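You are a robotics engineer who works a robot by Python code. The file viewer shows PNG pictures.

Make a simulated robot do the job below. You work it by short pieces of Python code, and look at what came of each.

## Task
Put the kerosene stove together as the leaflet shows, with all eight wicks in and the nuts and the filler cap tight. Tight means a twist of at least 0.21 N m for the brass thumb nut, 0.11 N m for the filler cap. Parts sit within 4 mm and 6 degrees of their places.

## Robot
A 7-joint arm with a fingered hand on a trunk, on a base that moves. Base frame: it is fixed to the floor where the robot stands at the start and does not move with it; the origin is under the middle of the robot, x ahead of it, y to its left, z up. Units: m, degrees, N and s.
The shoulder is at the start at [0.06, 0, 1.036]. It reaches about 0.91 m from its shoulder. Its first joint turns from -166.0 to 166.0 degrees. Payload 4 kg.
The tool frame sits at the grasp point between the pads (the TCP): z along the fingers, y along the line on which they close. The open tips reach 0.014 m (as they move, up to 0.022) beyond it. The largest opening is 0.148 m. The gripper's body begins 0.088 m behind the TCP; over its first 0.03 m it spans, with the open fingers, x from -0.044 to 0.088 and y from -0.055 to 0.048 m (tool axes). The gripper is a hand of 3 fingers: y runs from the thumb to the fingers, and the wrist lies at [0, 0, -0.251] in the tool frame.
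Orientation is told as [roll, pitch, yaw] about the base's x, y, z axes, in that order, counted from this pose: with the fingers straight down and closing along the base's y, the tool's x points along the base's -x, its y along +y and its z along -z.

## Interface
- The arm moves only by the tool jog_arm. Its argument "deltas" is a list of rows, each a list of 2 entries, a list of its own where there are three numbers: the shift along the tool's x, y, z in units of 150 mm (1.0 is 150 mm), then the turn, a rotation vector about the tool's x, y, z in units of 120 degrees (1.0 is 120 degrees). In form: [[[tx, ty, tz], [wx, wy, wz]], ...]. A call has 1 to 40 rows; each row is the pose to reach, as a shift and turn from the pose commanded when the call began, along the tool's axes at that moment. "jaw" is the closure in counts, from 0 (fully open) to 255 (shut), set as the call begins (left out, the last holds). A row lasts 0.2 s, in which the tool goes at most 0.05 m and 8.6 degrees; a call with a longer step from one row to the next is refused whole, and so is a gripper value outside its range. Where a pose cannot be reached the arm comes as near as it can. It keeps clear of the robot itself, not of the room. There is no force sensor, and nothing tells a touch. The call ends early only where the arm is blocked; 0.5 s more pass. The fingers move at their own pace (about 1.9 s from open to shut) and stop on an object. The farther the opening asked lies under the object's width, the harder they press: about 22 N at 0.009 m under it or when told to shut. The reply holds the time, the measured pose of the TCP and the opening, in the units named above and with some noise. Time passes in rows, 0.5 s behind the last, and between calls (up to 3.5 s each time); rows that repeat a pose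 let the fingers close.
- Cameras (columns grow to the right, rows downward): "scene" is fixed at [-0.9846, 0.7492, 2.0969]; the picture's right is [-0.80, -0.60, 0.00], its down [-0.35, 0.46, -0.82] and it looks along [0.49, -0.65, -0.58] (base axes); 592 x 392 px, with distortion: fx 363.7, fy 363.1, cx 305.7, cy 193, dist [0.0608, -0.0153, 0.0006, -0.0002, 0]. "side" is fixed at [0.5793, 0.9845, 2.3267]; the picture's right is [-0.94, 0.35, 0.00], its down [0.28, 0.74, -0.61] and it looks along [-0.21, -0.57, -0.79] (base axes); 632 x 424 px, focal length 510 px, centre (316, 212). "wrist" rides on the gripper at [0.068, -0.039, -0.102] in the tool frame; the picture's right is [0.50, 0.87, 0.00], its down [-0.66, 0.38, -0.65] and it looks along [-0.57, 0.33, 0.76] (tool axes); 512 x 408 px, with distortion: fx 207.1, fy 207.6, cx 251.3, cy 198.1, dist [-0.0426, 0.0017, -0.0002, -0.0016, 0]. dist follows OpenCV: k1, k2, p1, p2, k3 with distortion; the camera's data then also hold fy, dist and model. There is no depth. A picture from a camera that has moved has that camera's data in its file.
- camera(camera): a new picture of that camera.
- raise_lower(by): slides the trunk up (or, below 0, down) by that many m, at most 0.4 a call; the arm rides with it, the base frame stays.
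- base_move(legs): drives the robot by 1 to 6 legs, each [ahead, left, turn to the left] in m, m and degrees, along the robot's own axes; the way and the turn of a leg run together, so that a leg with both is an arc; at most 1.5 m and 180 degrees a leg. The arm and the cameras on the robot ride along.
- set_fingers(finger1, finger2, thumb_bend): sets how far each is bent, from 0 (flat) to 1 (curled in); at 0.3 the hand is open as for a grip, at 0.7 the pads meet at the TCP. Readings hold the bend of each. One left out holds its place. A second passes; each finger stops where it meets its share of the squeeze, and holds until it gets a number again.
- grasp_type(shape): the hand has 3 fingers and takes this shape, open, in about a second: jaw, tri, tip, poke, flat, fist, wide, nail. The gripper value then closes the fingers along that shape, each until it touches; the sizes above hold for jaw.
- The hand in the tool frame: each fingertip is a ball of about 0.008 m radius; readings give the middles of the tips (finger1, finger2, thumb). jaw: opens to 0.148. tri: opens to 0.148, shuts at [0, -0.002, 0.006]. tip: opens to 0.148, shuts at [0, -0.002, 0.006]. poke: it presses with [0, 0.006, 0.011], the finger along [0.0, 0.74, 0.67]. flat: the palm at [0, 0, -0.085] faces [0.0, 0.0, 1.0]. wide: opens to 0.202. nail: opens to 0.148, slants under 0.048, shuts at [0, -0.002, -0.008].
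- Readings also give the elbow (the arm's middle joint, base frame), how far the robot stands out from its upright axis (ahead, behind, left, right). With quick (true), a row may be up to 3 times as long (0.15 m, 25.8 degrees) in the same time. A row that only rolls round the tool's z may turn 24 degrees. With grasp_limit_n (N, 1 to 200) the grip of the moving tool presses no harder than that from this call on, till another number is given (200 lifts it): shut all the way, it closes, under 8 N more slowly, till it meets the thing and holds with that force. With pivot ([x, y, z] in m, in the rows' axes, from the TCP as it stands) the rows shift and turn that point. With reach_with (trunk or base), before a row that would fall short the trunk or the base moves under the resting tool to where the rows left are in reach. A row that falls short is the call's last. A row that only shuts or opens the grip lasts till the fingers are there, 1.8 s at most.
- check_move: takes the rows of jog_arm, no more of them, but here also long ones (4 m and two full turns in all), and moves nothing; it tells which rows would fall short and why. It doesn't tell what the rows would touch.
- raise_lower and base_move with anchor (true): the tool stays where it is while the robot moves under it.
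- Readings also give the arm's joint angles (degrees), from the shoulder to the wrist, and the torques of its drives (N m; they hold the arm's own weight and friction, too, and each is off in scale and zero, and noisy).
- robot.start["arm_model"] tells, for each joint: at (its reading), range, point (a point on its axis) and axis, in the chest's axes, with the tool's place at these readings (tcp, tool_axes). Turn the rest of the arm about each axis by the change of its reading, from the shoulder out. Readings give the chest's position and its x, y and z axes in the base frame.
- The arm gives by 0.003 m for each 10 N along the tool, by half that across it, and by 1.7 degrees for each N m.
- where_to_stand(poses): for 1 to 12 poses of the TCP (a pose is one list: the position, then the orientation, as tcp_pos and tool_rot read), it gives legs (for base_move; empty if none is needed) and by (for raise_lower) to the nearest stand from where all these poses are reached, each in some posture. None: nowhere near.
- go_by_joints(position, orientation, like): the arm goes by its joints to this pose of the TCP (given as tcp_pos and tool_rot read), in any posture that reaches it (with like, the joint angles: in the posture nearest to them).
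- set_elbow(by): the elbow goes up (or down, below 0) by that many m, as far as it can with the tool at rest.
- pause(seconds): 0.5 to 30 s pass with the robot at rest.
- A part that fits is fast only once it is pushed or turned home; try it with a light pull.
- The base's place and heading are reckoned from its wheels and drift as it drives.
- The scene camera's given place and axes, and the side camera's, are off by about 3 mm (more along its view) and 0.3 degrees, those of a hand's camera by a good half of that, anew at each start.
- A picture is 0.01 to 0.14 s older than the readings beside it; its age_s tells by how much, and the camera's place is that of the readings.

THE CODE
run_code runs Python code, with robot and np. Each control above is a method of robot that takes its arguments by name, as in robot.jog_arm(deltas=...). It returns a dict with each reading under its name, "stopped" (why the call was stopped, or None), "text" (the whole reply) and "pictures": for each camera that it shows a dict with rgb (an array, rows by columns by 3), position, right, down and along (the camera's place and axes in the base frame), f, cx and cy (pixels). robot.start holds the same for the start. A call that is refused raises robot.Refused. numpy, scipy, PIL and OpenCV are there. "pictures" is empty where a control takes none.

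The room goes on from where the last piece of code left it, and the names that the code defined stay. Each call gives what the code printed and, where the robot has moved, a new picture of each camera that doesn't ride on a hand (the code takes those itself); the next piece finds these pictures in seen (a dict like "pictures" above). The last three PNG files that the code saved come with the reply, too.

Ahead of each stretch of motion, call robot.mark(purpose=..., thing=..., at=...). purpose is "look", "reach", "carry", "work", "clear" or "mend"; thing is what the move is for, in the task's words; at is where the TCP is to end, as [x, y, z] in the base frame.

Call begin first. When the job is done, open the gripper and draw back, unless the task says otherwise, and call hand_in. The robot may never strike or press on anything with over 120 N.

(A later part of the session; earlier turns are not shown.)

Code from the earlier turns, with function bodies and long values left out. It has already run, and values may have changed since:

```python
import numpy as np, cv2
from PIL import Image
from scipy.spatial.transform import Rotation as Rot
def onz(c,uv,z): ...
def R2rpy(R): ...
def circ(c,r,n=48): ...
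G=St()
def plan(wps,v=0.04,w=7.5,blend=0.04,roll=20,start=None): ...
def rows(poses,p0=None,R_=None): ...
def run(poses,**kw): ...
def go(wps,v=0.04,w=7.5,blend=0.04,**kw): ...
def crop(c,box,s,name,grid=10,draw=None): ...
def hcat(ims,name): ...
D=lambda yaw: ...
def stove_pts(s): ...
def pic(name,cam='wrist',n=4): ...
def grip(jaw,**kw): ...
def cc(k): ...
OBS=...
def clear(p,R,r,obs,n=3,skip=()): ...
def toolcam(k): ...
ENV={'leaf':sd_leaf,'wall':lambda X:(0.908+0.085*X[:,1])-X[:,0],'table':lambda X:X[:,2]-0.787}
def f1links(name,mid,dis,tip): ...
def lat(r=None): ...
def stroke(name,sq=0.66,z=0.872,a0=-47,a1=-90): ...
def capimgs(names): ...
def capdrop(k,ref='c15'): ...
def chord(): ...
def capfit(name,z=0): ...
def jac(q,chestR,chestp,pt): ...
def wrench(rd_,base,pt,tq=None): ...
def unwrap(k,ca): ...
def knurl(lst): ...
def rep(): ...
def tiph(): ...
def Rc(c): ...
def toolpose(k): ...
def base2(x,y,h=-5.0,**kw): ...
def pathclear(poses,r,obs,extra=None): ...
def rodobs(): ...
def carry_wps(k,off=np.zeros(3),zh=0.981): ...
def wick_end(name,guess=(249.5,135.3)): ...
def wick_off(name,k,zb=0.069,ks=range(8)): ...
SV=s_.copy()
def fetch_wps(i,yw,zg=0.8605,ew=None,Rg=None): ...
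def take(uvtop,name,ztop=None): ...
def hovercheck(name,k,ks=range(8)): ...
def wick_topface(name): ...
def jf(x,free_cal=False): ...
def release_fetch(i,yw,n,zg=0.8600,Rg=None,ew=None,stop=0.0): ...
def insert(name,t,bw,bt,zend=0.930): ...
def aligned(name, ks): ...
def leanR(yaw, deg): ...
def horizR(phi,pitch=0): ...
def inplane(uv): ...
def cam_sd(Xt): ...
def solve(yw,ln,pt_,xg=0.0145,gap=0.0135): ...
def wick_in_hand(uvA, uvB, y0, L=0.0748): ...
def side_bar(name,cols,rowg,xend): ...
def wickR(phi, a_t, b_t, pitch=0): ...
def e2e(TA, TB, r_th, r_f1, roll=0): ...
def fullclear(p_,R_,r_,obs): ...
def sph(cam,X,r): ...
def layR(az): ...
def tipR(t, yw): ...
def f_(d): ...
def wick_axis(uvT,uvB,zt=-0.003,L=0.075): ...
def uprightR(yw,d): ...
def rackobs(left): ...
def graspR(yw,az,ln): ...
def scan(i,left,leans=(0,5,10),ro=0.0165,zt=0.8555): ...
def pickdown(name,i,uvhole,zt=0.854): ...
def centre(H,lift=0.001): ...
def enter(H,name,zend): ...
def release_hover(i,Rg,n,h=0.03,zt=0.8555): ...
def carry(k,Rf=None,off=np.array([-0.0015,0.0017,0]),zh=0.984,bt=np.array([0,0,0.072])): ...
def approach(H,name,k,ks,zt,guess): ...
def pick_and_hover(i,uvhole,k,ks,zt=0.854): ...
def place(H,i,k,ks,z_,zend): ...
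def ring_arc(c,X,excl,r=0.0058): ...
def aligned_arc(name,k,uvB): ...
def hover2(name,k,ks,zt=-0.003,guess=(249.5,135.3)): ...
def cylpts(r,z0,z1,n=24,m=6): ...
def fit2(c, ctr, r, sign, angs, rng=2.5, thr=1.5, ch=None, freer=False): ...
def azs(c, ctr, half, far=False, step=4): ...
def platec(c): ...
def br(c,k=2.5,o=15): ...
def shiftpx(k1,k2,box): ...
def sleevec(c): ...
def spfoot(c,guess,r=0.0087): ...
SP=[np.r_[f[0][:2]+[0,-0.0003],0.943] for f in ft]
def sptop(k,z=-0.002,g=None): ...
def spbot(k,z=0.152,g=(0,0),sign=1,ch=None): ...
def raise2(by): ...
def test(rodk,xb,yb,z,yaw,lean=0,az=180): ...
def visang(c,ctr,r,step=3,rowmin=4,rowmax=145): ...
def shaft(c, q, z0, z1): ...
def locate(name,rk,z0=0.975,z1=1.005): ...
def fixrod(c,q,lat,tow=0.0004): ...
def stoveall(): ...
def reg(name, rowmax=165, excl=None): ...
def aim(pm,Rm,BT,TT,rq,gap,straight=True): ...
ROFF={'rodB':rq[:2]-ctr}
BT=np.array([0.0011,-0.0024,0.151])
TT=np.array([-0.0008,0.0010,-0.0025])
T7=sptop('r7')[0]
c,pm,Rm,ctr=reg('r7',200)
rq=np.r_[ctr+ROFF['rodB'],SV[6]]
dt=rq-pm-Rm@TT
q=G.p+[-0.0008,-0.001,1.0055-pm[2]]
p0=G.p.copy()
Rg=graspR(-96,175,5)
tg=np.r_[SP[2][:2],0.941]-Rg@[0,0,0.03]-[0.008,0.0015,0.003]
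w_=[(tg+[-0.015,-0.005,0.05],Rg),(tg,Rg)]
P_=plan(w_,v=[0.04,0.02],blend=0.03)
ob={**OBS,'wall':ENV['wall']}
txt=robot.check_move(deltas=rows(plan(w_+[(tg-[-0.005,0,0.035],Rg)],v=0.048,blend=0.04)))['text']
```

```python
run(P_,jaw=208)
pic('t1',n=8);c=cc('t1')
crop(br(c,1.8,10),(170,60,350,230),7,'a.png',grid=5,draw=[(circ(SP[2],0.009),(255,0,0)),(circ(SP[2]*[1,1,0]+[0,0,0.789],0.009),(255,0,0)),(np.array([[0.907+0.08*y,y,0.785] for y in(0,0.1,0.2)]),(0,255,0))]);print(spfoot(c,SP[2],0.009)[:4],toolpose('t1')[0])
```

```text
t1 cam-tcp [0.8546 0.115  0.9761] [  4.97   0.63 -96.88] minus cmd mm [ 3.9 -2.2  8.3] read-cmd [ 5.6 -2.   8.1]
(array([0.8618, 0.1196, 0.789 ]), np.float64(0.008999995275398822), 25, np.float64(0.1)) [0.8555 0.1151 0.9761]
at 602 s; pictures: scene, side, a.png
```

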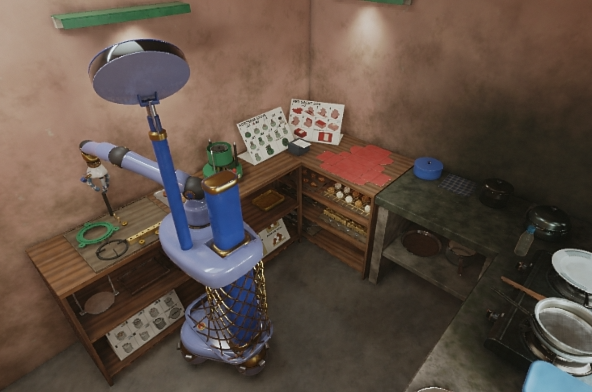

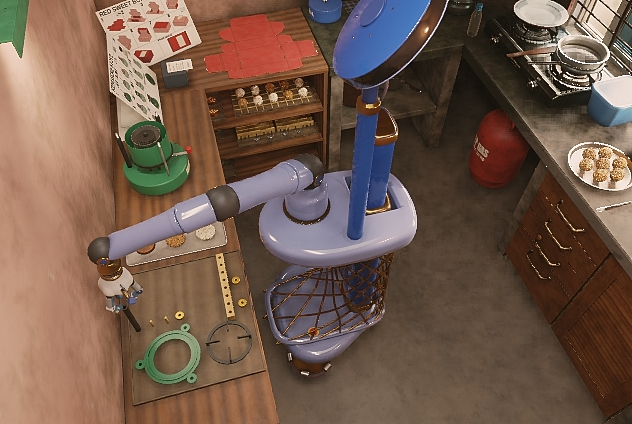

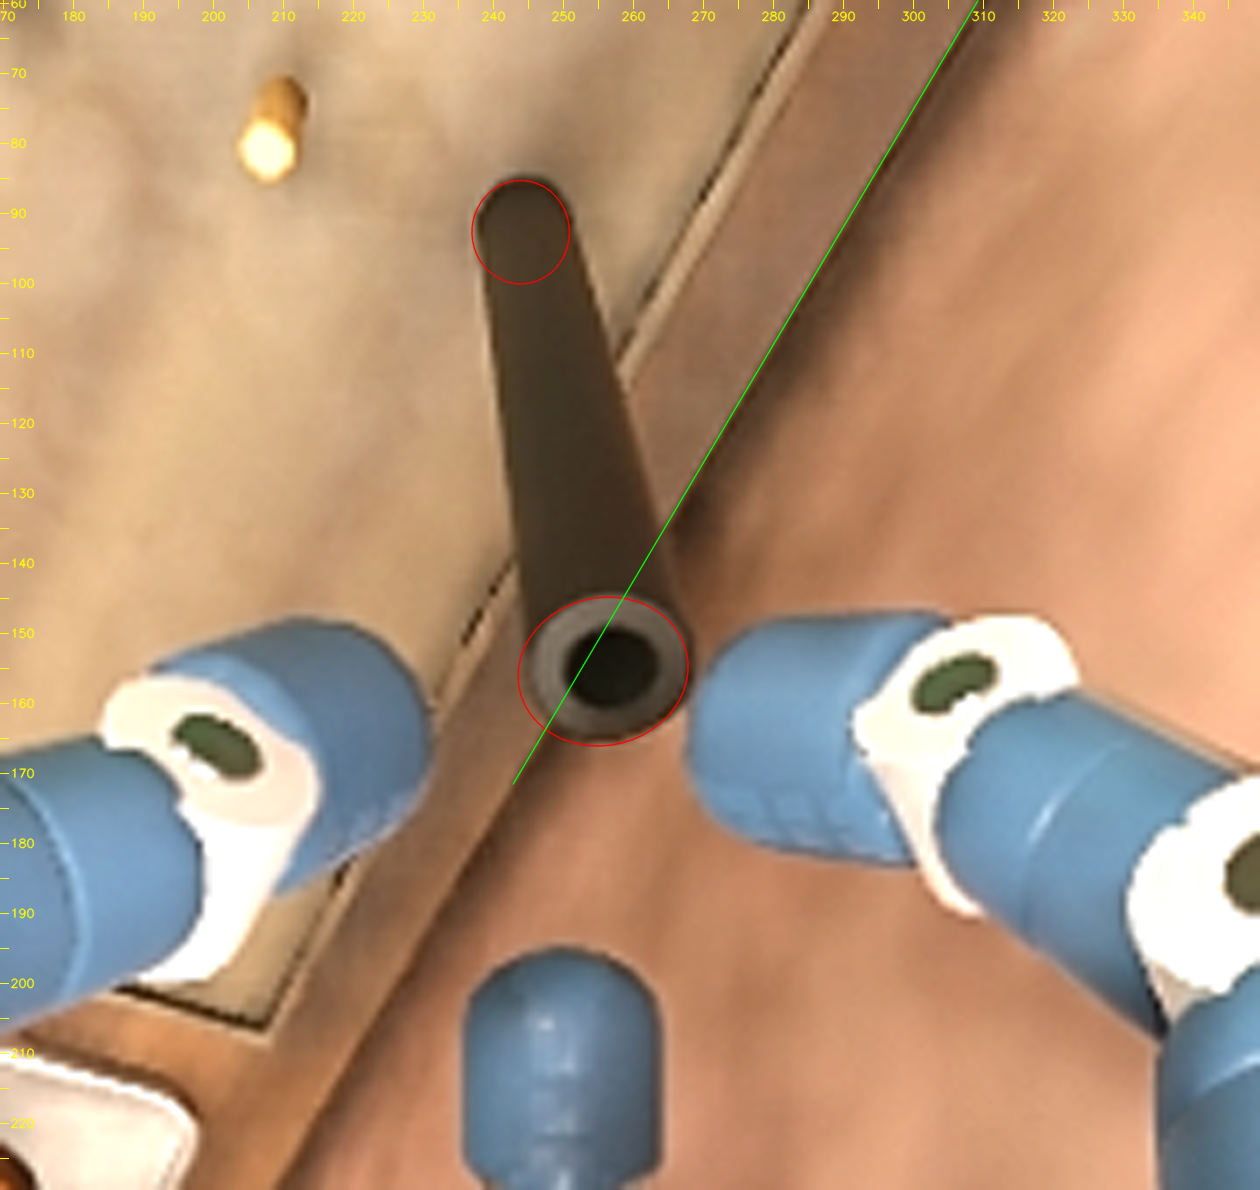

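```python
t_=fit2(c,onz(c,(256.8,154.8),0.943),0.005,1,np.arange(0,360,10),rng=2)[0];print(t_)
p_,R_=toolpose('t1');d=np.r_[t_[:2],0.9405]-p_;print(d);q=G.p+d
go([(q+[-0.001,0,0.022],G.R),(q,G.R)],v=[0.008,0.008],blend=0.006)
pic('t2',n=4);T_=sptop('t2');print(T_[:4],toolpose('t2')[0])
a=crop(br(toolcam('t2'),1.8,10),(205,85,295,215),7,None,grid=5)
if np.linalg.norm(T_[0][:2])<0.002:
    grip(255,grasp_limit_n=12);pic('t3',n=4);print(sptop('t3')[:4])
    hcat([a,crop(br(toolcam('t3'),1.8,10),(205,85,295,215),7,None,grid=5)],'a.png')
else: Image.fromarray(a).save('a.png')
```

```text
[0.8617 0.1194 0.943 ]
[ 0.0063  0.0043 -0.0356]
t2 cam-tcp [0.8623 0.1222 0.94  ] [  4.9    0.61 -96.88] minus cmd mm [5.3 0.7 7.7] read-cmd [7.1 0.6 8.3]
(array([-0.0019,  0.0005, -0.002 ]), np.float64(0.004908675046789767), 36, np.float64(0.21)) [0.8632 0.1222 0.9403]
w 0.0143 [0.68, 0.67, 0.66] [[0.0113, 0.006, 0.0043], [-0.0132, 0.0074, 0.0044], [-0.0005, -0.0146, 0.005]]
t3 cam-tcp [0.8633 0.1211 0.9398] [  5.05   0.61 -96.95] minus cmd mm [ 6.3 -0.4  7.5] read-cmd [ 6.7 -0.3  7.1]
(array([-0.0009,  0.0016, -0.002 ]), np.float64(0.007783884974253817), 31, np.float64(0.3))
at 606 s; pictures: scene, side, a.png
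```

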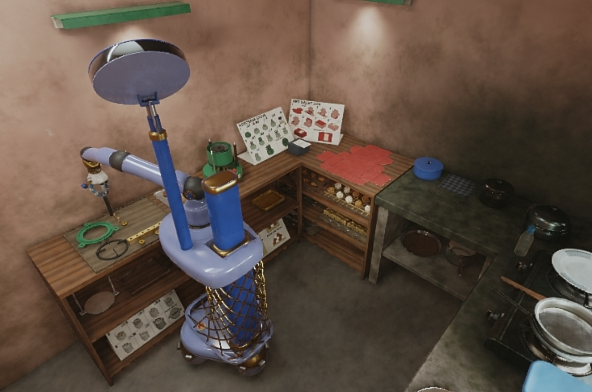

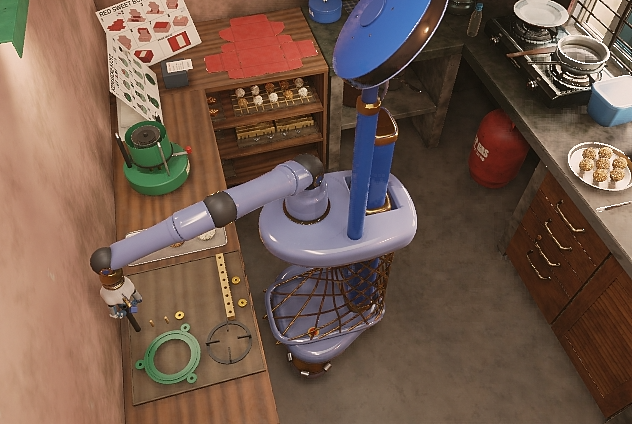

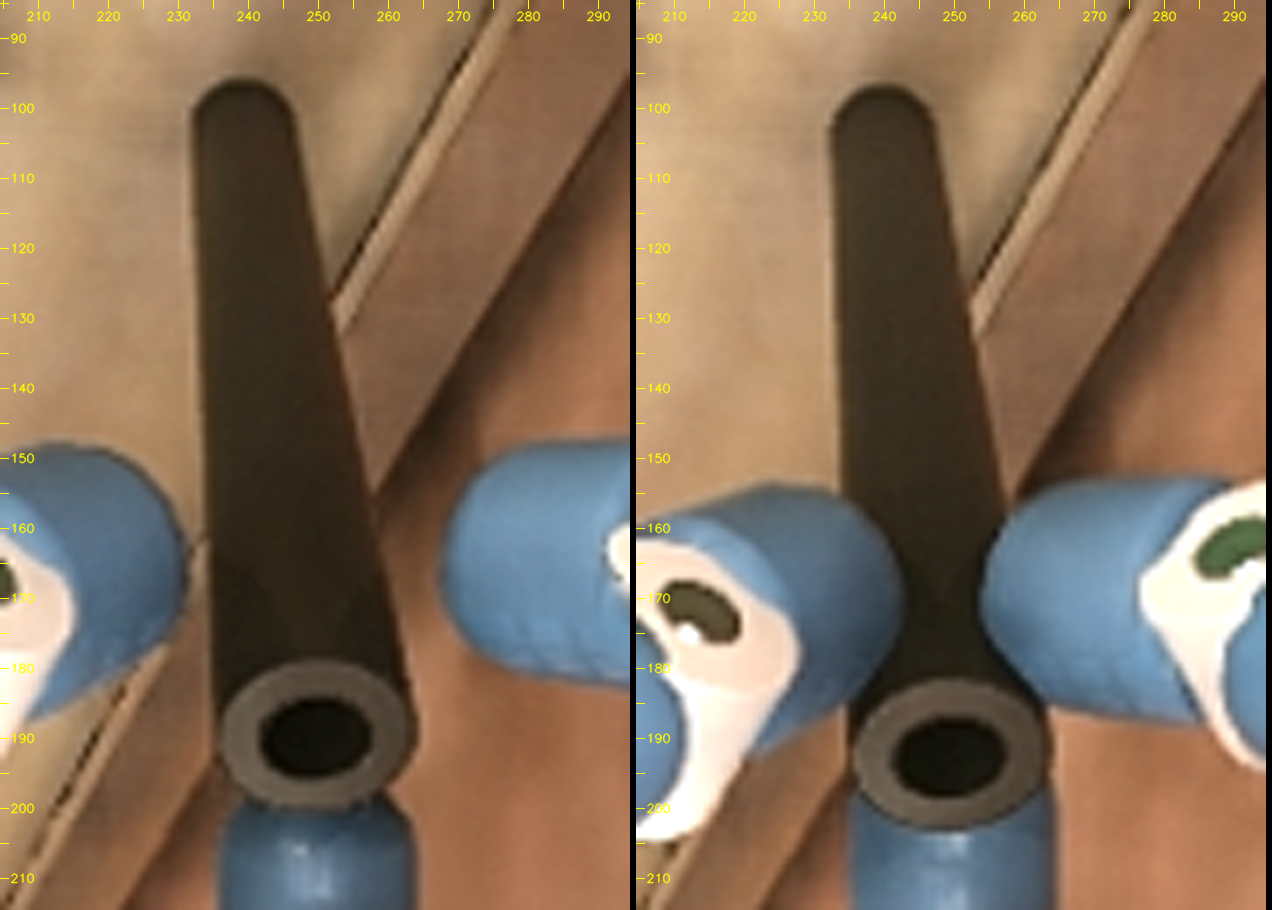

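```python
rod=stove_pts(SV)['rodL'];del OBS['sp2']
robot.mark(purpose='carry',thing='spacer tube 3',at=[rod[0],rod[1],1.004])
p0=G.p.copy();R0=G.R.copy();Rz=lambda a:Rot.from_euler('z',a,degrees=True).as_matrix()
t=np.r_[rod[:2],1.198]+[-0.010,-0.012,0]
w_=[(p0+[0,-0.0008,0.01],R0),(p0+[0,-0.0008,0.06],R0),(np.array([0.80,0.0,1.13]),Rz(-15)@R0),(np.array([0.67,-0.30,1.205]),Rz(-45)@R0),(t,Rz(-60)@R0)]
P_=plan(w_,v=[0.008,0.015,0.04,0.042,0.036],blend=0.012)
vb=R0.T@np.array([0,0,-1.]);hs3=(np.array([vb*s for s in np.linspace(0,0.152,12)]),0.009)
ob={**stoveall(),'wall':ENV['wall']}
cl=pathclear(P_,0.017,ob,hs3);txt=robot.check_move(deltas=rows(P_))['text'];print(len(P_),cl,txt)
assert cl[0]>8 and txt.startswith('every')
run(P_)
pic('t4',n=8);c=cc('t4');print(sptop('t4',g=(249.3,192))[:4]);p_,R_=toolpose('t4');print(p_)
crop(br(c,1.5,5),(160,20,400,220),6,'a.png',grid=10,draw=[(circ(rod,0.0033),(255,0,0)),(circ(rod*[1,1,0]+[0,0,0.852],0.003),(255,0,0)),(circ(np.r_[SV[:2],0.9962],0.0527,96),(0,255,255))]);
```

```text
23 (8.6, 'rodL', 'held', array([ 0.638, -0.443,  1.199])) every row is in reach
fingertips at the last pose, as now bent (base frame): [[0.644, -0.461, 1.195], [0.623, -0.471, 1.195], [0.626, -0.447, 1.193]]
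t4 cam-tcp [ 0.6308 -0.4607  1.2004] [  0.38   0.06 -60.76] minus cmd mm [-3.1 -0.7  2.4] read-cmd [-0.7 -0.4  2.6]
(array([-0.004 ,  0.0016, -0.002 ]), np.float64(0.004800324060593361), 36, np.float64(0.14))
[ 0.632  -0.4606  1.2005]
at 611 s; pictures: scene, side, a.png
```

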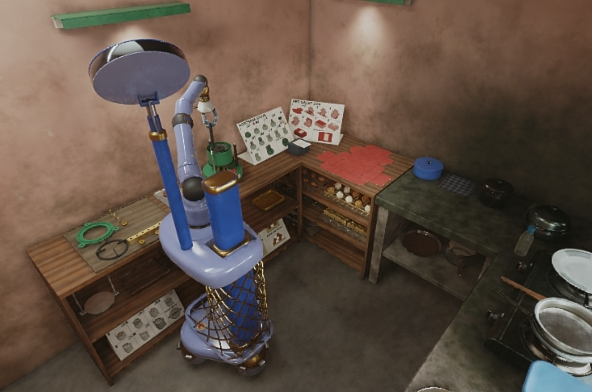

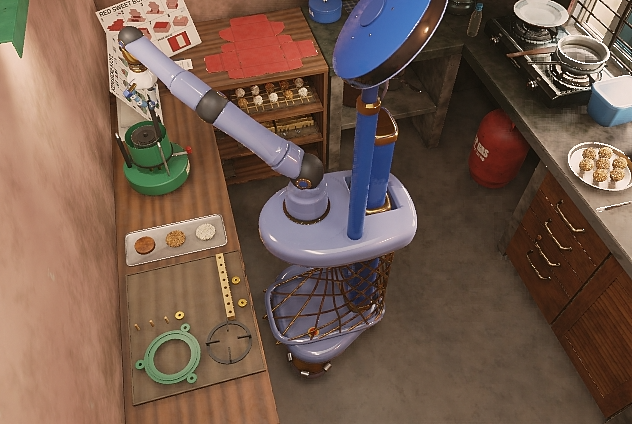

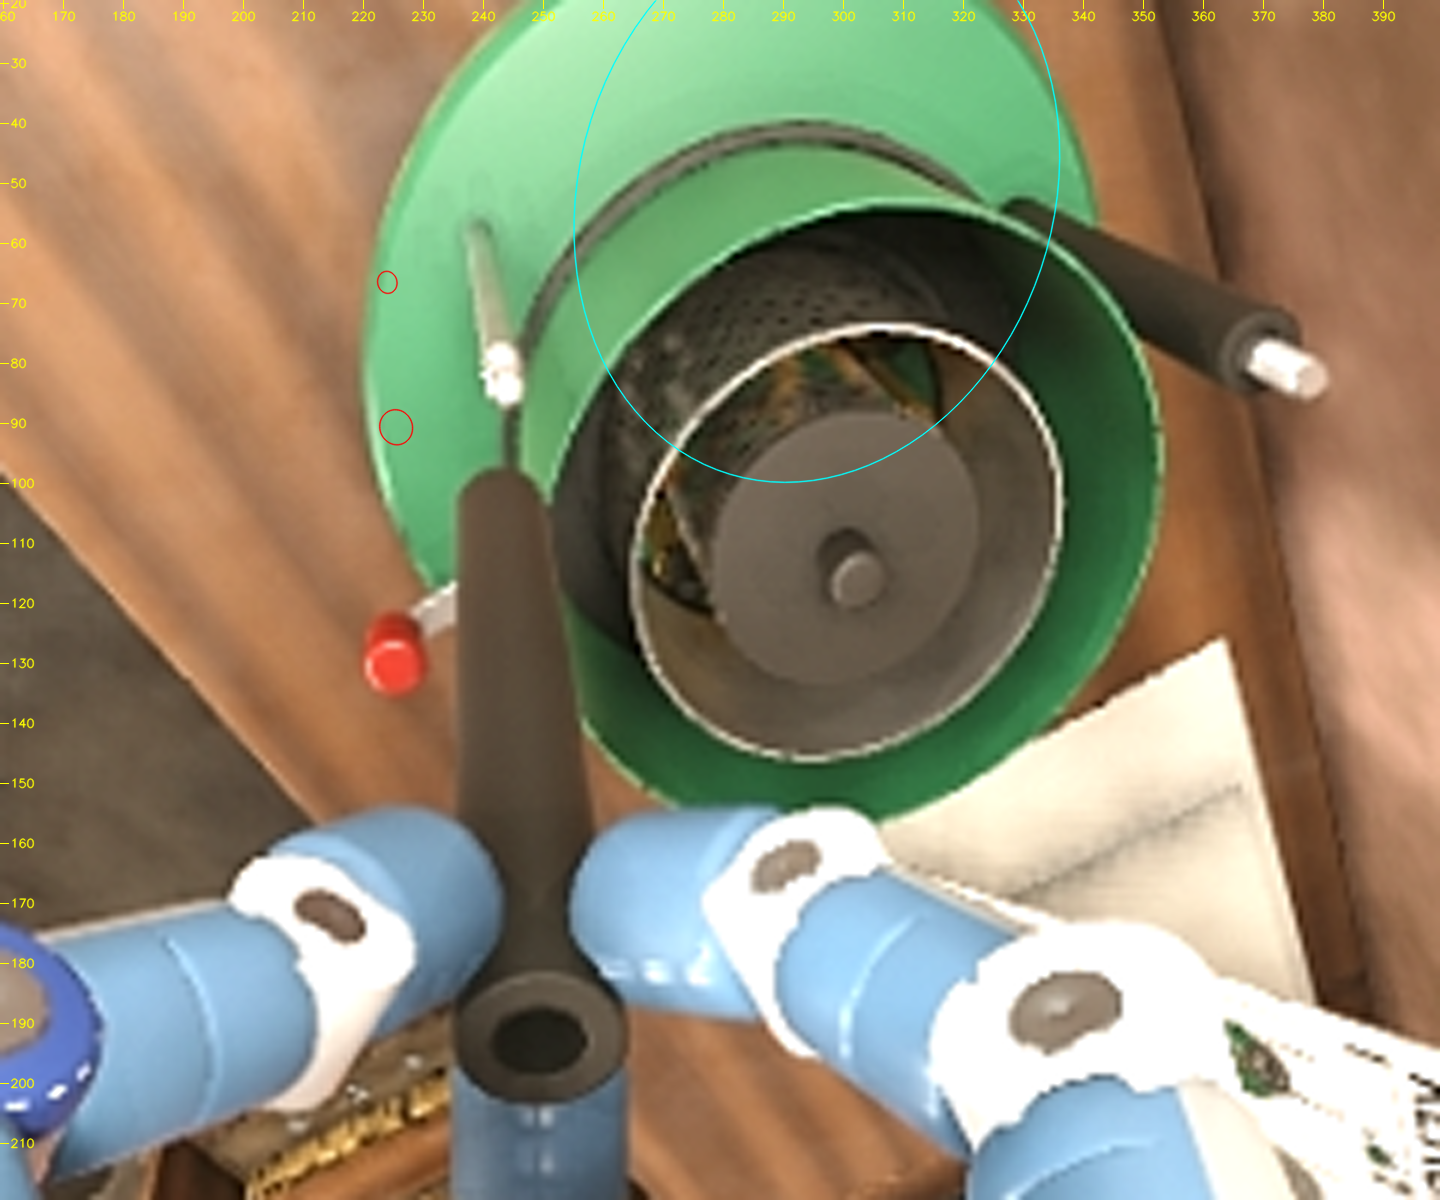

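```python
import types
gl=globals();use={}
def names(co):
    s=set(co.co_names)
    for k in co.co_consts:
        if isinstance(k,types.CodeType): s|=names(k)
    return s
for k,f in list(gl.items()):
    if isinstance(f,types.FunctionType) and f.__globals__ is gl:
        for n in names(f.__code__):
            if n in gl and not isinstance(gl[n],(types.FunctionType,types.ModuleType,type)): use.setdefault(n,[]).append(k)
print({k:v[:6] for k,v in use.items()})
```

```text
{'T': ['proj', 'R2rpy', 'fk', 'wcam', 'lookpose', 'dense'], 'c_': ['ray', 'circ', 'ringc', 'ortho', 'edgepts', 'ring_obs'], 'R0': ['rpy2R', 'R2rpy'], 'AM': ['fk'], 'AX': ['fk', 'jac'], 'PT': ['fk', 'jac'], 'Q0': ['fk', 'jac'], 'CAMP': ['wcam', 'lookpose', 'pic'], 'W0': ['wcam'], 'CAMR': ['wcam', 'lookpose', 'pic'], 'R': ['upd', 'plan', 'rows', 'run', 'pic', 'grip'], 'p': ['upd', 'plan', 'rows', 'run', 'pic', 'grip'], 'G': ['upd', 'show', 'plan', 'rows', 'run', 'base_to'], 'r_': ['plan', 'fit_stove', 'BA', 'pinch_pose', 'fit3', 'pz'], 'robot': ['run', 'chk', 'base_to', 'pic', 'stroke', 'carry'], 'CAL': ['cc', 'BA', 'jf'], 'x': ['fitcirc', 'fit_stove', 'BA', 'fit3', 'wick_in_hand', 'fit2'], 'SV': ['fitcirc', 'far', 'fit_stove', 'BA', 'reg', 'rodobs'], 'tc0': ['fingres', 'BA'], 'tc': ['fj', 'toolcam', 'f1links', 'reg', 'toolpose', 'wick_off'], 'FD': ['handpts', 'pinch_pose'], 'FT': ['handpts'], 'LT': ['sd_leaf'], 'LB': ['sd_leaf'], 'e': ['pz'], 'Rn': ['pz'], 'nk2': ['pz'], 'capB': ['pz'], 'e1': ['f1links'], 'n1': ['f1links', 'lat'], 'SO': ['f1links'], 'CA': ['arc'], 'STK': ['stroke'], 'pt': ['rep'], 'base_': ['rep'], 'YP': ['carry_wps', 'carry'], 'WH': ['fetch_wps', 'release_fetch', 'rackobs', 'scan', 'pickdown', 'release_hover'], 'EW': ['fetch_wps', 'release_hover'], 'WICK': ['carry'], 'uw': ['leanR',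 'solve'], 'cs': ['inplane'], 'rad': ['inplane'], 'sh': ['inplane'], 'nrm': ['inplane'], 'p_': ['inplane'], 'el': ['cam_sd'], 'ez': ['cam_sd', 'wick_axis'], 'er': ['cam_sd'], 'WA': ['solve'], 'f2t': ['solve'], 'f1t': ['solve'], 'rR': ['fullclear'], 'rodpts': ['fullclear'], 'a_t': ['layR'], 'b_t': ['layR'], 'u4': ['tipR'], 'o': ['f_'], 'obsT': ['f_'], 'c9': ['f_'], 'OS': ['rackobs', 'release_hover'], 'IS': ['rackobs'], 'by': ['test'], 'bx': ['test']}
at 611 s; pictures: none, as the robot has not moved
```

```python
R0=np.diag([-1.,1,-1])
print(R2rpy(G.R),G.last['tool_rot'])
pic('t4',n=8)
c,pm,Rm,ctr=reg('t4')
ct=toolcam('t4');TT=sptop('t4',-0.004,g=(249.3,192.7));print(TT[:4]);TT=TT[0]
g_=onz(ct,(243,105.3),0.15);print(g_,spbot('t4',0.15,sign=0,g=g_)[:4],spbot('t4',0.15,sign=0,g=g_,ch=[1,-1,0])[:4])
BT=spbot('t4',0.15,sign=0,g=g_,ch=[1,-1,0])[0]
rq=onz(c,(243.4,84.0),SV[6]);print(rq,np.linalg.norm(rq[:2]-ctr),np.degrees(np.arctan2(*(rq[:2]-ctr)[::-1])))
rb=onz(c,(377.3,82.8),SV[6]);print(rb,np.linalg.norm(rb[:2]-ctr),np.degrees(np.arctan2(*(rb[:2]-ctr)[::-1])))
crop(br(c,1.0,5),(225,68,265,114),18,'a.png',grid=5,draw=[(circ(rq,0.0033),(255,0,0)),(circ(rq-[0,0,0.018],0.0042),(255,0,0)),(circ(pm+Rm@BT,0.009),(0,255,255))]);
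```

```text
[   4.9992    0.0872 -155.9962] [5.0, 0.3, -156.7]
t4 cam-tcp [ 0.6308 -0.4607  1.2004] [   4.9     0.46 -156.75] minus cmd mm [-3.1 -0.7  2.4] read-cmd [-0.7 -0.4  2.6]
t4 dz -2.6 sleeve [ 0.684  -0.5421  0.9962] (180, np.float64(0.15)) tcp [ 0.632  -0.4606  1.1979]
(array([-0.0026,  0.0009, -0.004 ]), np.float64(0.004702848357055278), 36, np.float64(0.16))
[-0.0019 -0.009   0.15  ] (array([-0.002 , -0.0086,  0.15  ]), np.float64(0.008999998925906142), 28, np.float64(0.12)) (array([-0.0018, -0.0086,  0.15  ]), np.float64(0.00899999737442417), 28, np.float64(0.1))
[ 0.645  -0.4515  1.0272] 0.0979654212712276 113.71756115585951
[ 0.7806 -0.5517  1.0272] 0.09675920483400224 -6.23915163594888
at 611 s; pictures: a.png
```

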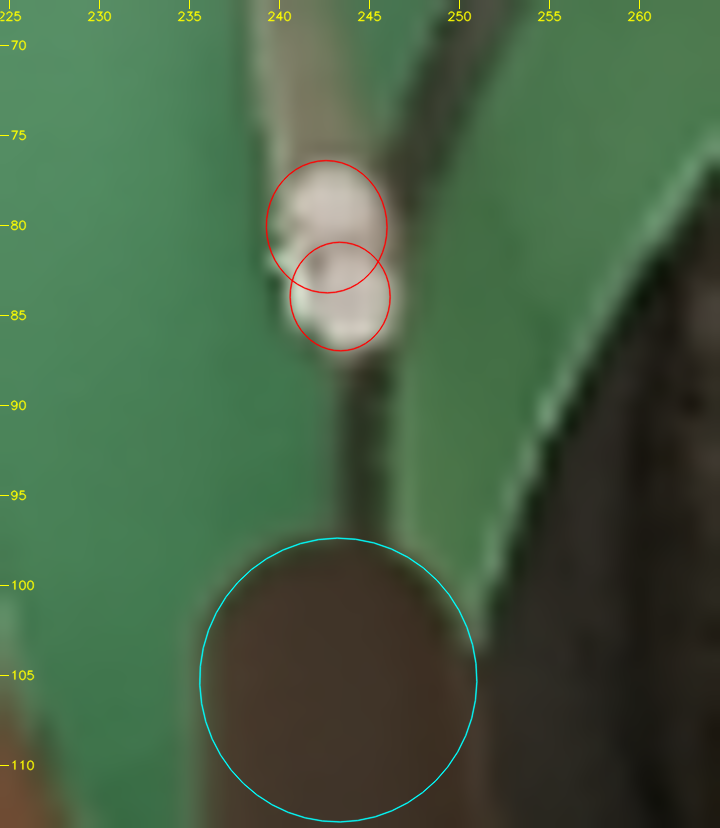

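```python
ROFF['rodL']=rq[:2]-ctr;SV[:2]=ctr
TT=np.array([-0.002,0.0005,-0.0045]);BT=np.array([-0.0017,-0.0087,0.1495])
q,Rq=aim(pm,Rm,BT,TT,rq,0.0055)
P_=plan([(q+[0,0,0.006],Rq),(q,Rq)],v=[0.007,0.004],w=2,blend=0.003);txt=robot.check_move(deltas=rows(P_))['text'];print(txt);assert txt.startswith('every')
run(P_);pic('t5',n=10);c,pm,Rm,ctr=reg('t5');rq=np.r_[ctr+ROFF['rodL'],SV[6]];print(spbot('t5',0.1495,sign=0,g=BT,ch=[1,-1,0])[:4],'rod-bottom',((rq-pm-Rm@BT)*1e3).round(1),'top-bottom',(Rm@(TT-BT)*1e3).round(1))
crop(br(c,1.2,5),(224,72,264,118),18,'a.png',grid=5,draw=[(circ(rq,0.0042),(255,0,0)),(circ(rq-[0,0,0.018],0.0042),(255,0,0)),(circ(rq-[0,0,0.06],0.0036),(255,0,0)),(circ(pm+Rm@BT,0.009),(0,255,255)),(circ(pm+Rm@BT,0.005),(0,255,255))]);
```

```text
tilt 1.6 move [ 14.7  10.  -15.4]
every row is in reach
fingertips at the last pose, as now bent (base frame): [[0.659, -0.451, 1.18], [0.638, -0.461, 1.18], [0.641, -0.437, 1.179]]
t5 cam-tcp [ 0.6457 -0.4502  1.1846] [   3.32   -0.11 -156.61] minus cmd mm [-3.  -0.2  2. ] read-cmd [-2.1 -1.7  2.1]
t5 dz -0.9 sleeve [ 0.6828 -0.5413  0.9962] (172, np.float64(0.13)) tcp [ 0.6461 -0.4509  1.1838]
(array([-0.0015, -0.0089,  0.1495]), np.float64(0.008999991963569083), 28, np.float64(0.44)) rod-bottom [-0.6  1.  -6.8] top-bottom [ -0.1  -0.2 154.3]
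at 613 s; pictures: scene, side, a.png
```

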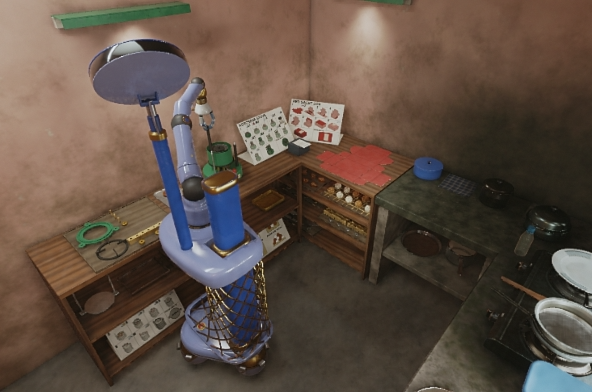

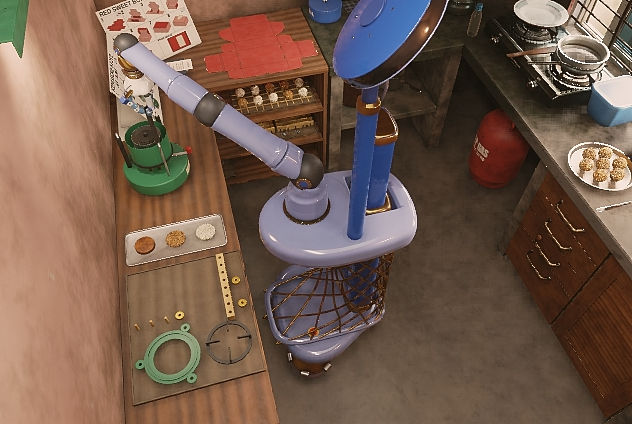

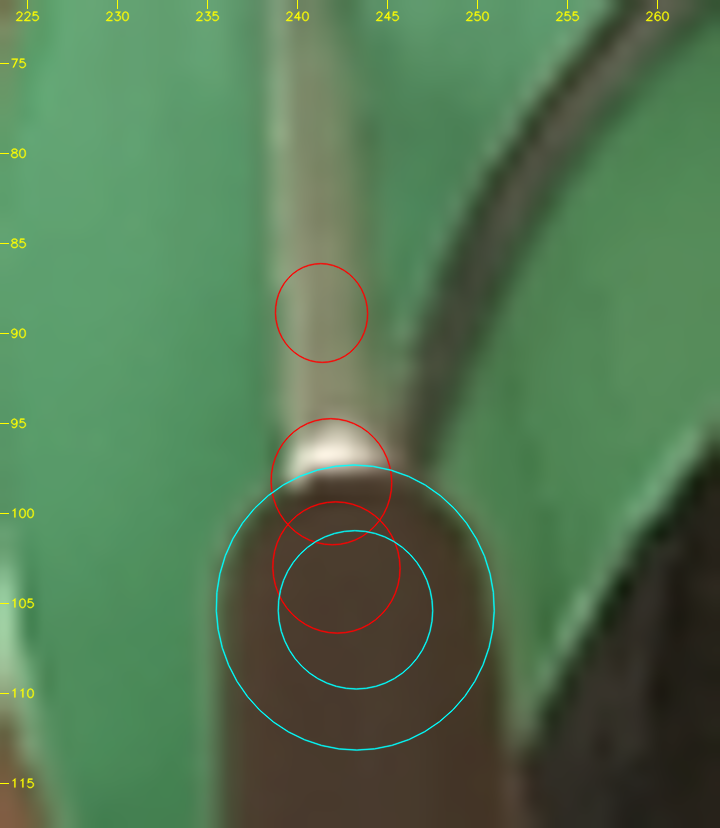

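```python
T6=sptop('t5',-0.0045,g=(249.3,192.7))[0];base_t=np.array(G.last['joint torques'])
dl=np.array([-0.0006,0.0009,0])
go([(G.p+dl+[0,0,-0.002],G.R),(G.p+dl+[0,0,-0.017],G.R)],v=[0.002,0.004],blend=0.001)
pic('t6',n=8);T7=sptop('t6',-0.0045,g=(249.3,192.7))[0];B7=spbot('t6',0.1495,sign=0,g=BT,ch=[1,-1,0])[0];print(T6,T7,B7,wrench(G.last,base_t,G.p).round(1))
c,pm,Rm,ctr=reg('t6');rq=np.r_[ctr+ROFF['rodL'],SV[6]];dt=rq-pm-Rm@TT;print('rod-bottom',((rq-pm-Rm@BT)*1e3).round(1),'rod-top',(dt*1e3).round(1))
ims=[crop(br(toolcam(k),1.3,5),(220,78,275,205),7,None,grid=5) for k in('t5','t6')]
if np.linalg.norm(T7-T6)<0.0005 and np.linalg.norm(B7-BT)<0.002:
    go([(G.p+dt*[0.6,0.6,0]+[0,0,-0.09],G.R)],v=0.015)
    pic('t7',n=8);print(sptop('t7',-0.0045,g=(249.3,192.7))[0],G.last['fingertips'])
    c,pm,Rm,ctr=reg('t7',200);rq=np.r_[ctr+ROFF['rodL'],SV[6]];dt=rq-pm-Rm@TT;print('rod-bottom',((rq-pm-Rm@BT)*1e3).round(1),'rod-top',(dt*1e3).round(1))
    ims.append(crop(br(toolcam('t7'),1.3,5),(220,78,275,205),7,None,grid=5))
hcat(ims,'a.png')
```

```text
t6 cam-tcp [ 0.6465 -0.4484  1.1667] [   3.36   -0.06 -156.71] minus cmd mm [-1.5  0.7  1.2] read-cmd [-0.7  0.3  2.5]
[-0.0022  0.0006 -0.0045] [-0.0022  0.0007 -0.0045] [-0.0022 -0.0077  0.1495] [-0.3  0.   1.  -0.  -0.   0. ]
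t6 dz -0.4 sleeve [ 0.6831 -0.5407  0.9962] (146, np.float64(0.14)) tcp [ 0.6469 -0.4486  1.167 ]
rod-bottom [-1.  -0.9  9.9] rod-top [  -1.1   -0.5 -144.4]
t7 cam-tcp [ 0.6463 -0.448   1.0768] [   3.35   -0.09 -156.62] minus cmd mm [-1.1  1.4  1.2] read-cmd [-0.7  0.3  1.4]
[ 0.0009  0.003  -0.0045] [[0.0105, 0.0074, 0.0053], [-0.0129, 0.0069, 0.0051], [-0.0005, -0.0146, 0.005]]
t7 dz 0.6 sleeve [ 0.6836 -0.5411  0.9962] (120, np.float64(0.1)) tcp [ 0.6465 -0.4486  1.0775]
rod-bottom [-0.1 -1.3 99.4] rod-top [ -0.2  -0.9 -54.8]
at 617 s; pictures: scene, side, a.png
```

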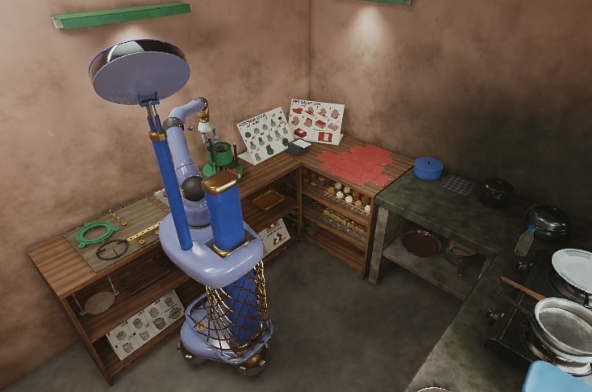

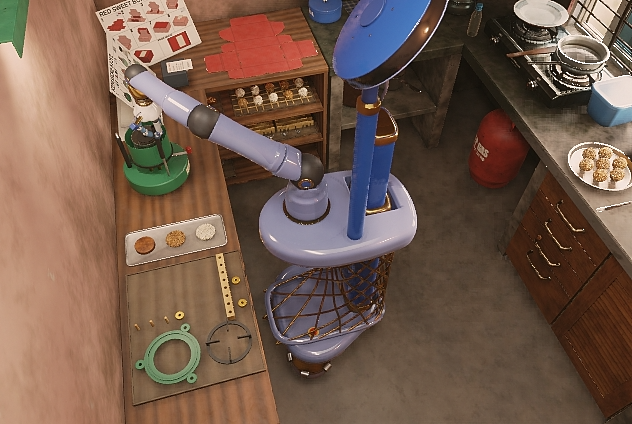

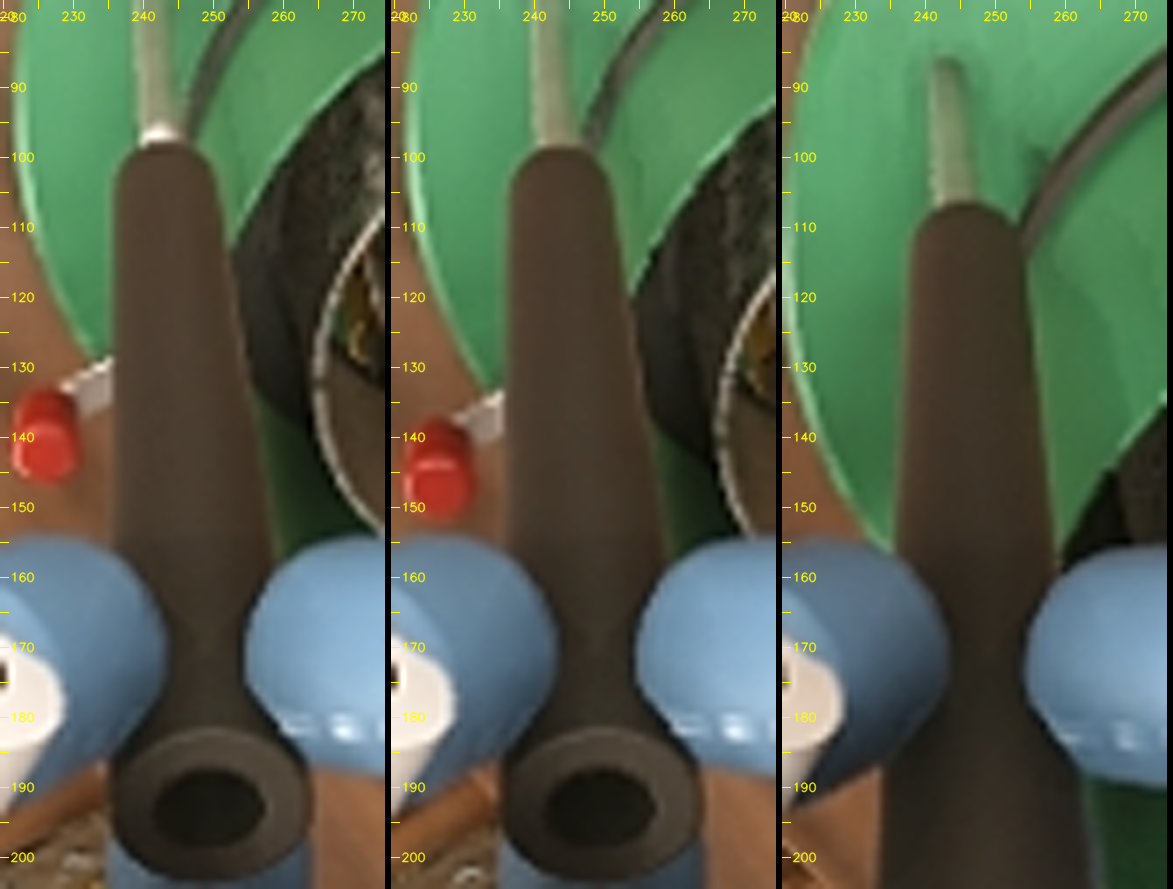

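```python
ct=toolcam('t7');print(G.last['joint torques'],base_t)
a=crop(br(ct,1.5,5),(205,75,295,255),6,None,grid=5,draw=[(circ(Rm.T@(np.r_[rq[:2],z]-pm),0.009),(255,0,0)) for z in(0.954,1.108)])
s=pic('sideZ4','side',n=8);b=crop(s,(125,105,195,195),11,None,grid=5)
hcat([a,b],'a.png')
for z in(0.12,0.125,0.13):
    g_=onz(ct,(245.5,114.5),z);B_=spbot('t7',z,sign=0,g=g_,ch=[1,-1,0])[0];print(z,B_,pm+Rm@B_,rq)
```

```text
[-0.3, -11.45, -3.8, -3.53, 0.1, -0.07, -0.08] [ -0.68 -11.57  -2.76  -3.31   0.13  -0.04  -0.06]
0.12 [-0.0006 -0.0051  0.12  ] [ 0.6465 -0.4505  0.9574] [ 0.6445 -0.4505  1.0272]
0.125 [-0.002  -0.0045  0.125 ] [ 0.6455 -0.4519  0.9525] [ 0.6445 -0.4505  1.0272]
0.13 [-0.0034 -0.0039  0.13  ] [ 0.6446 -0.4532  0.9475] [ 0.6445 -0.4505  1.0272]
at 617 s; pictures: a.png
```

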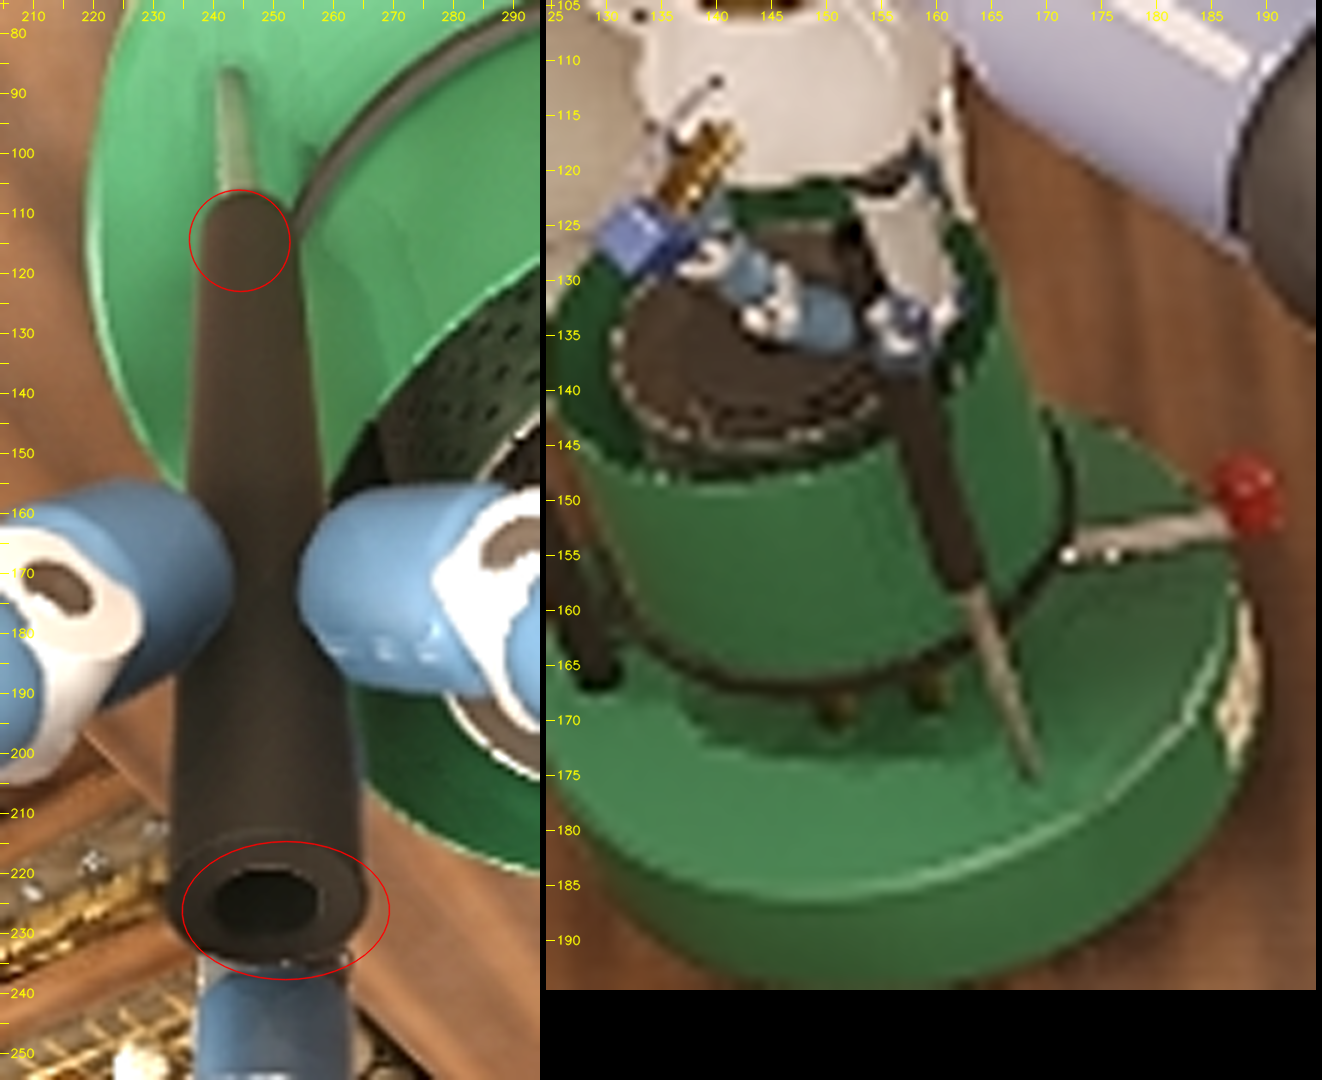

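```python
TT=sptop('t7',-0.0305,g=(248.5,224.8))[0];BT=spbot('t7',0.1235,sign=0,g=onz(ct,(245.5,114.5),0.1235),ch=[1,-1,0])[0];print(TT,BT,pm+Rm@TT,pm+Rm@BT,rq)
v=Rm@(BT-TT);v/=np.linalg.norm(v);ax=np.cross(v,[0,0,-1.]);s_=np.linalg.norm(ax);Q=Rot.from_rotvec(ax/s_*np.arcsin(s_)).as_matrix()
M_=0.5*(TT+BT);d=(rq-pm-Q@Rm@M_)*[1,1,0];print(np.degrees(s_),d)
q=G.p+d;Rq=Q@G.R
go([(q+[0,0,-0.003],Rq),(q+[0,0,-0.035],Rq)],v=[0.002,0.007],w=1,blend=0.001)
pic('t8',n=6);c,pm,Rm,ctr=reg('t8',230);rq=np.r_[ctr+ROFF['rodL'],SV[6]];T8=sptop('t8',-0.0305,g=(248.5,224.8))[0];print(T8,((rq-pm-Rm@T8)*1e3).round(1),((rq-pm-Rm@BT)*1e3).round(1))
hcat([crop(br(toolcam(k),1.5,5),(205,75,295,255),6,None,grid=5) for k in('t7','t8')],'a.png')
```

```text
[-0.0022  0.0006 -0.0305] [-0.0016 -0.0047  0.1235] [ 0.6441 -0.4483  1.108 ] [ 0.6458 -0.4515  0.954 ] [ 0.6445 -0.4505  1.0272]
1.3484094309217687 [ 0.0001 -0.0016 -0.    ]
t8 cam-tcp [ 0.6453 -0.4489  1.0417] [   1.9    -0.1  -156.66] minus cmd mm [-2.2  2.   1.1] read-cmd [-0.7  0.9  0.6]
t8 dz 0.3 sleeve [ 0.6825 -0.541   0.9962] (139, np.float64(0.1)) tcp [ 0.6461 -0.4495  1.0417]
[-0.0015  0.0001 -0.0305] [ -0.8  -1.1 -45. ] [ -0.7  -0.7 109. ]
at 619 s; pictures: scene, side, a.png
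```

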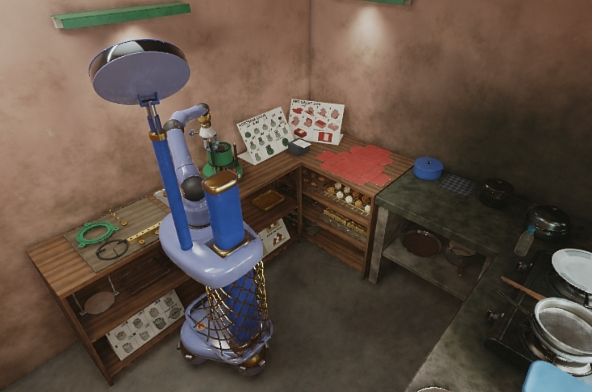

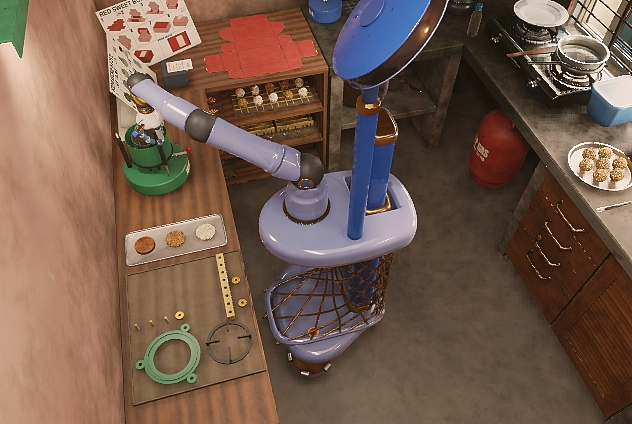

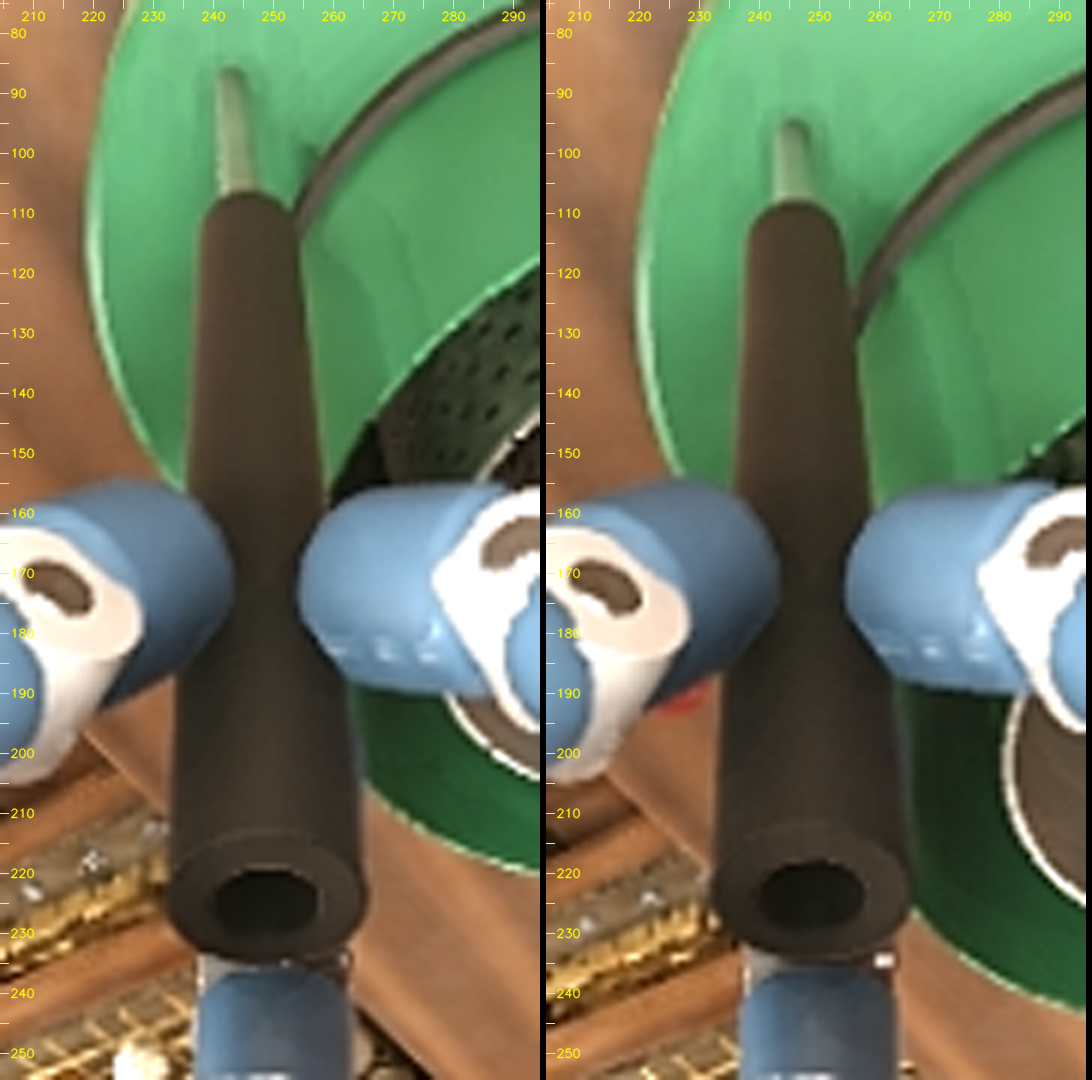

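```python
q=G.p+[-0.0007,-0.0012,1.003-pm[2]]
go([(np.r_[q[:2],G.p[2]-0.006],G.R),(q,G.R)],v=[0.003,0.007],blend=0.002)
pic('t9',n=4);print(toolpose('t9')[0],G.last['fingertips'])
robot.mark(purpose='clear',thing='spacer tube 3',at=[0.65,-0.42,1.07])
grip(214);pic('t10',n=8);c=cc('t10');print(toolpose('t10')[0])
hcat([crop(br(cc(k),1.5,5),(190,100,320,245),6,None,grid=5,draw=[(circ(np.r_[rq[:2],1.006],0.009),(255,0,0)),(circ(rq,0.0033),(255,0,0))]) for k in('t9','t10')],'a.png')
```

```text
t9 cam-tcp [ 0.6459 -0.4506  1.0028] [   1.96    0.   -156.58] minus cmd mm [-0.9  1.5  1. ] read-cmd [0.1 2.5 1.2]
[ 0.6464 -0.4502  1.0029] [[0.0105, 0.0074, 0.0053], [-0.0129, 0.0069, 0.0051], [0.0001, -0.0129, 0.0051]]
w 0.0233 [0.64, 0.64, 0.64] [[0.015, 0.0097, 0.0065], [-0.0167, 0.0101, 0.0048], [-0.0001, -0.0199, 0.0056]]
t10 cam-tcp [ 0.646  -0.4508  1.0033] [   1.99   -0.04 -156.6 ] minus cmd mm [-0.9  1.4  1.4] read-cmd [-1.6  1.3  2. ]
[ 0.6456 -0.4508  1.0035]
at 622 s; pictures: scene, side, a.png
```

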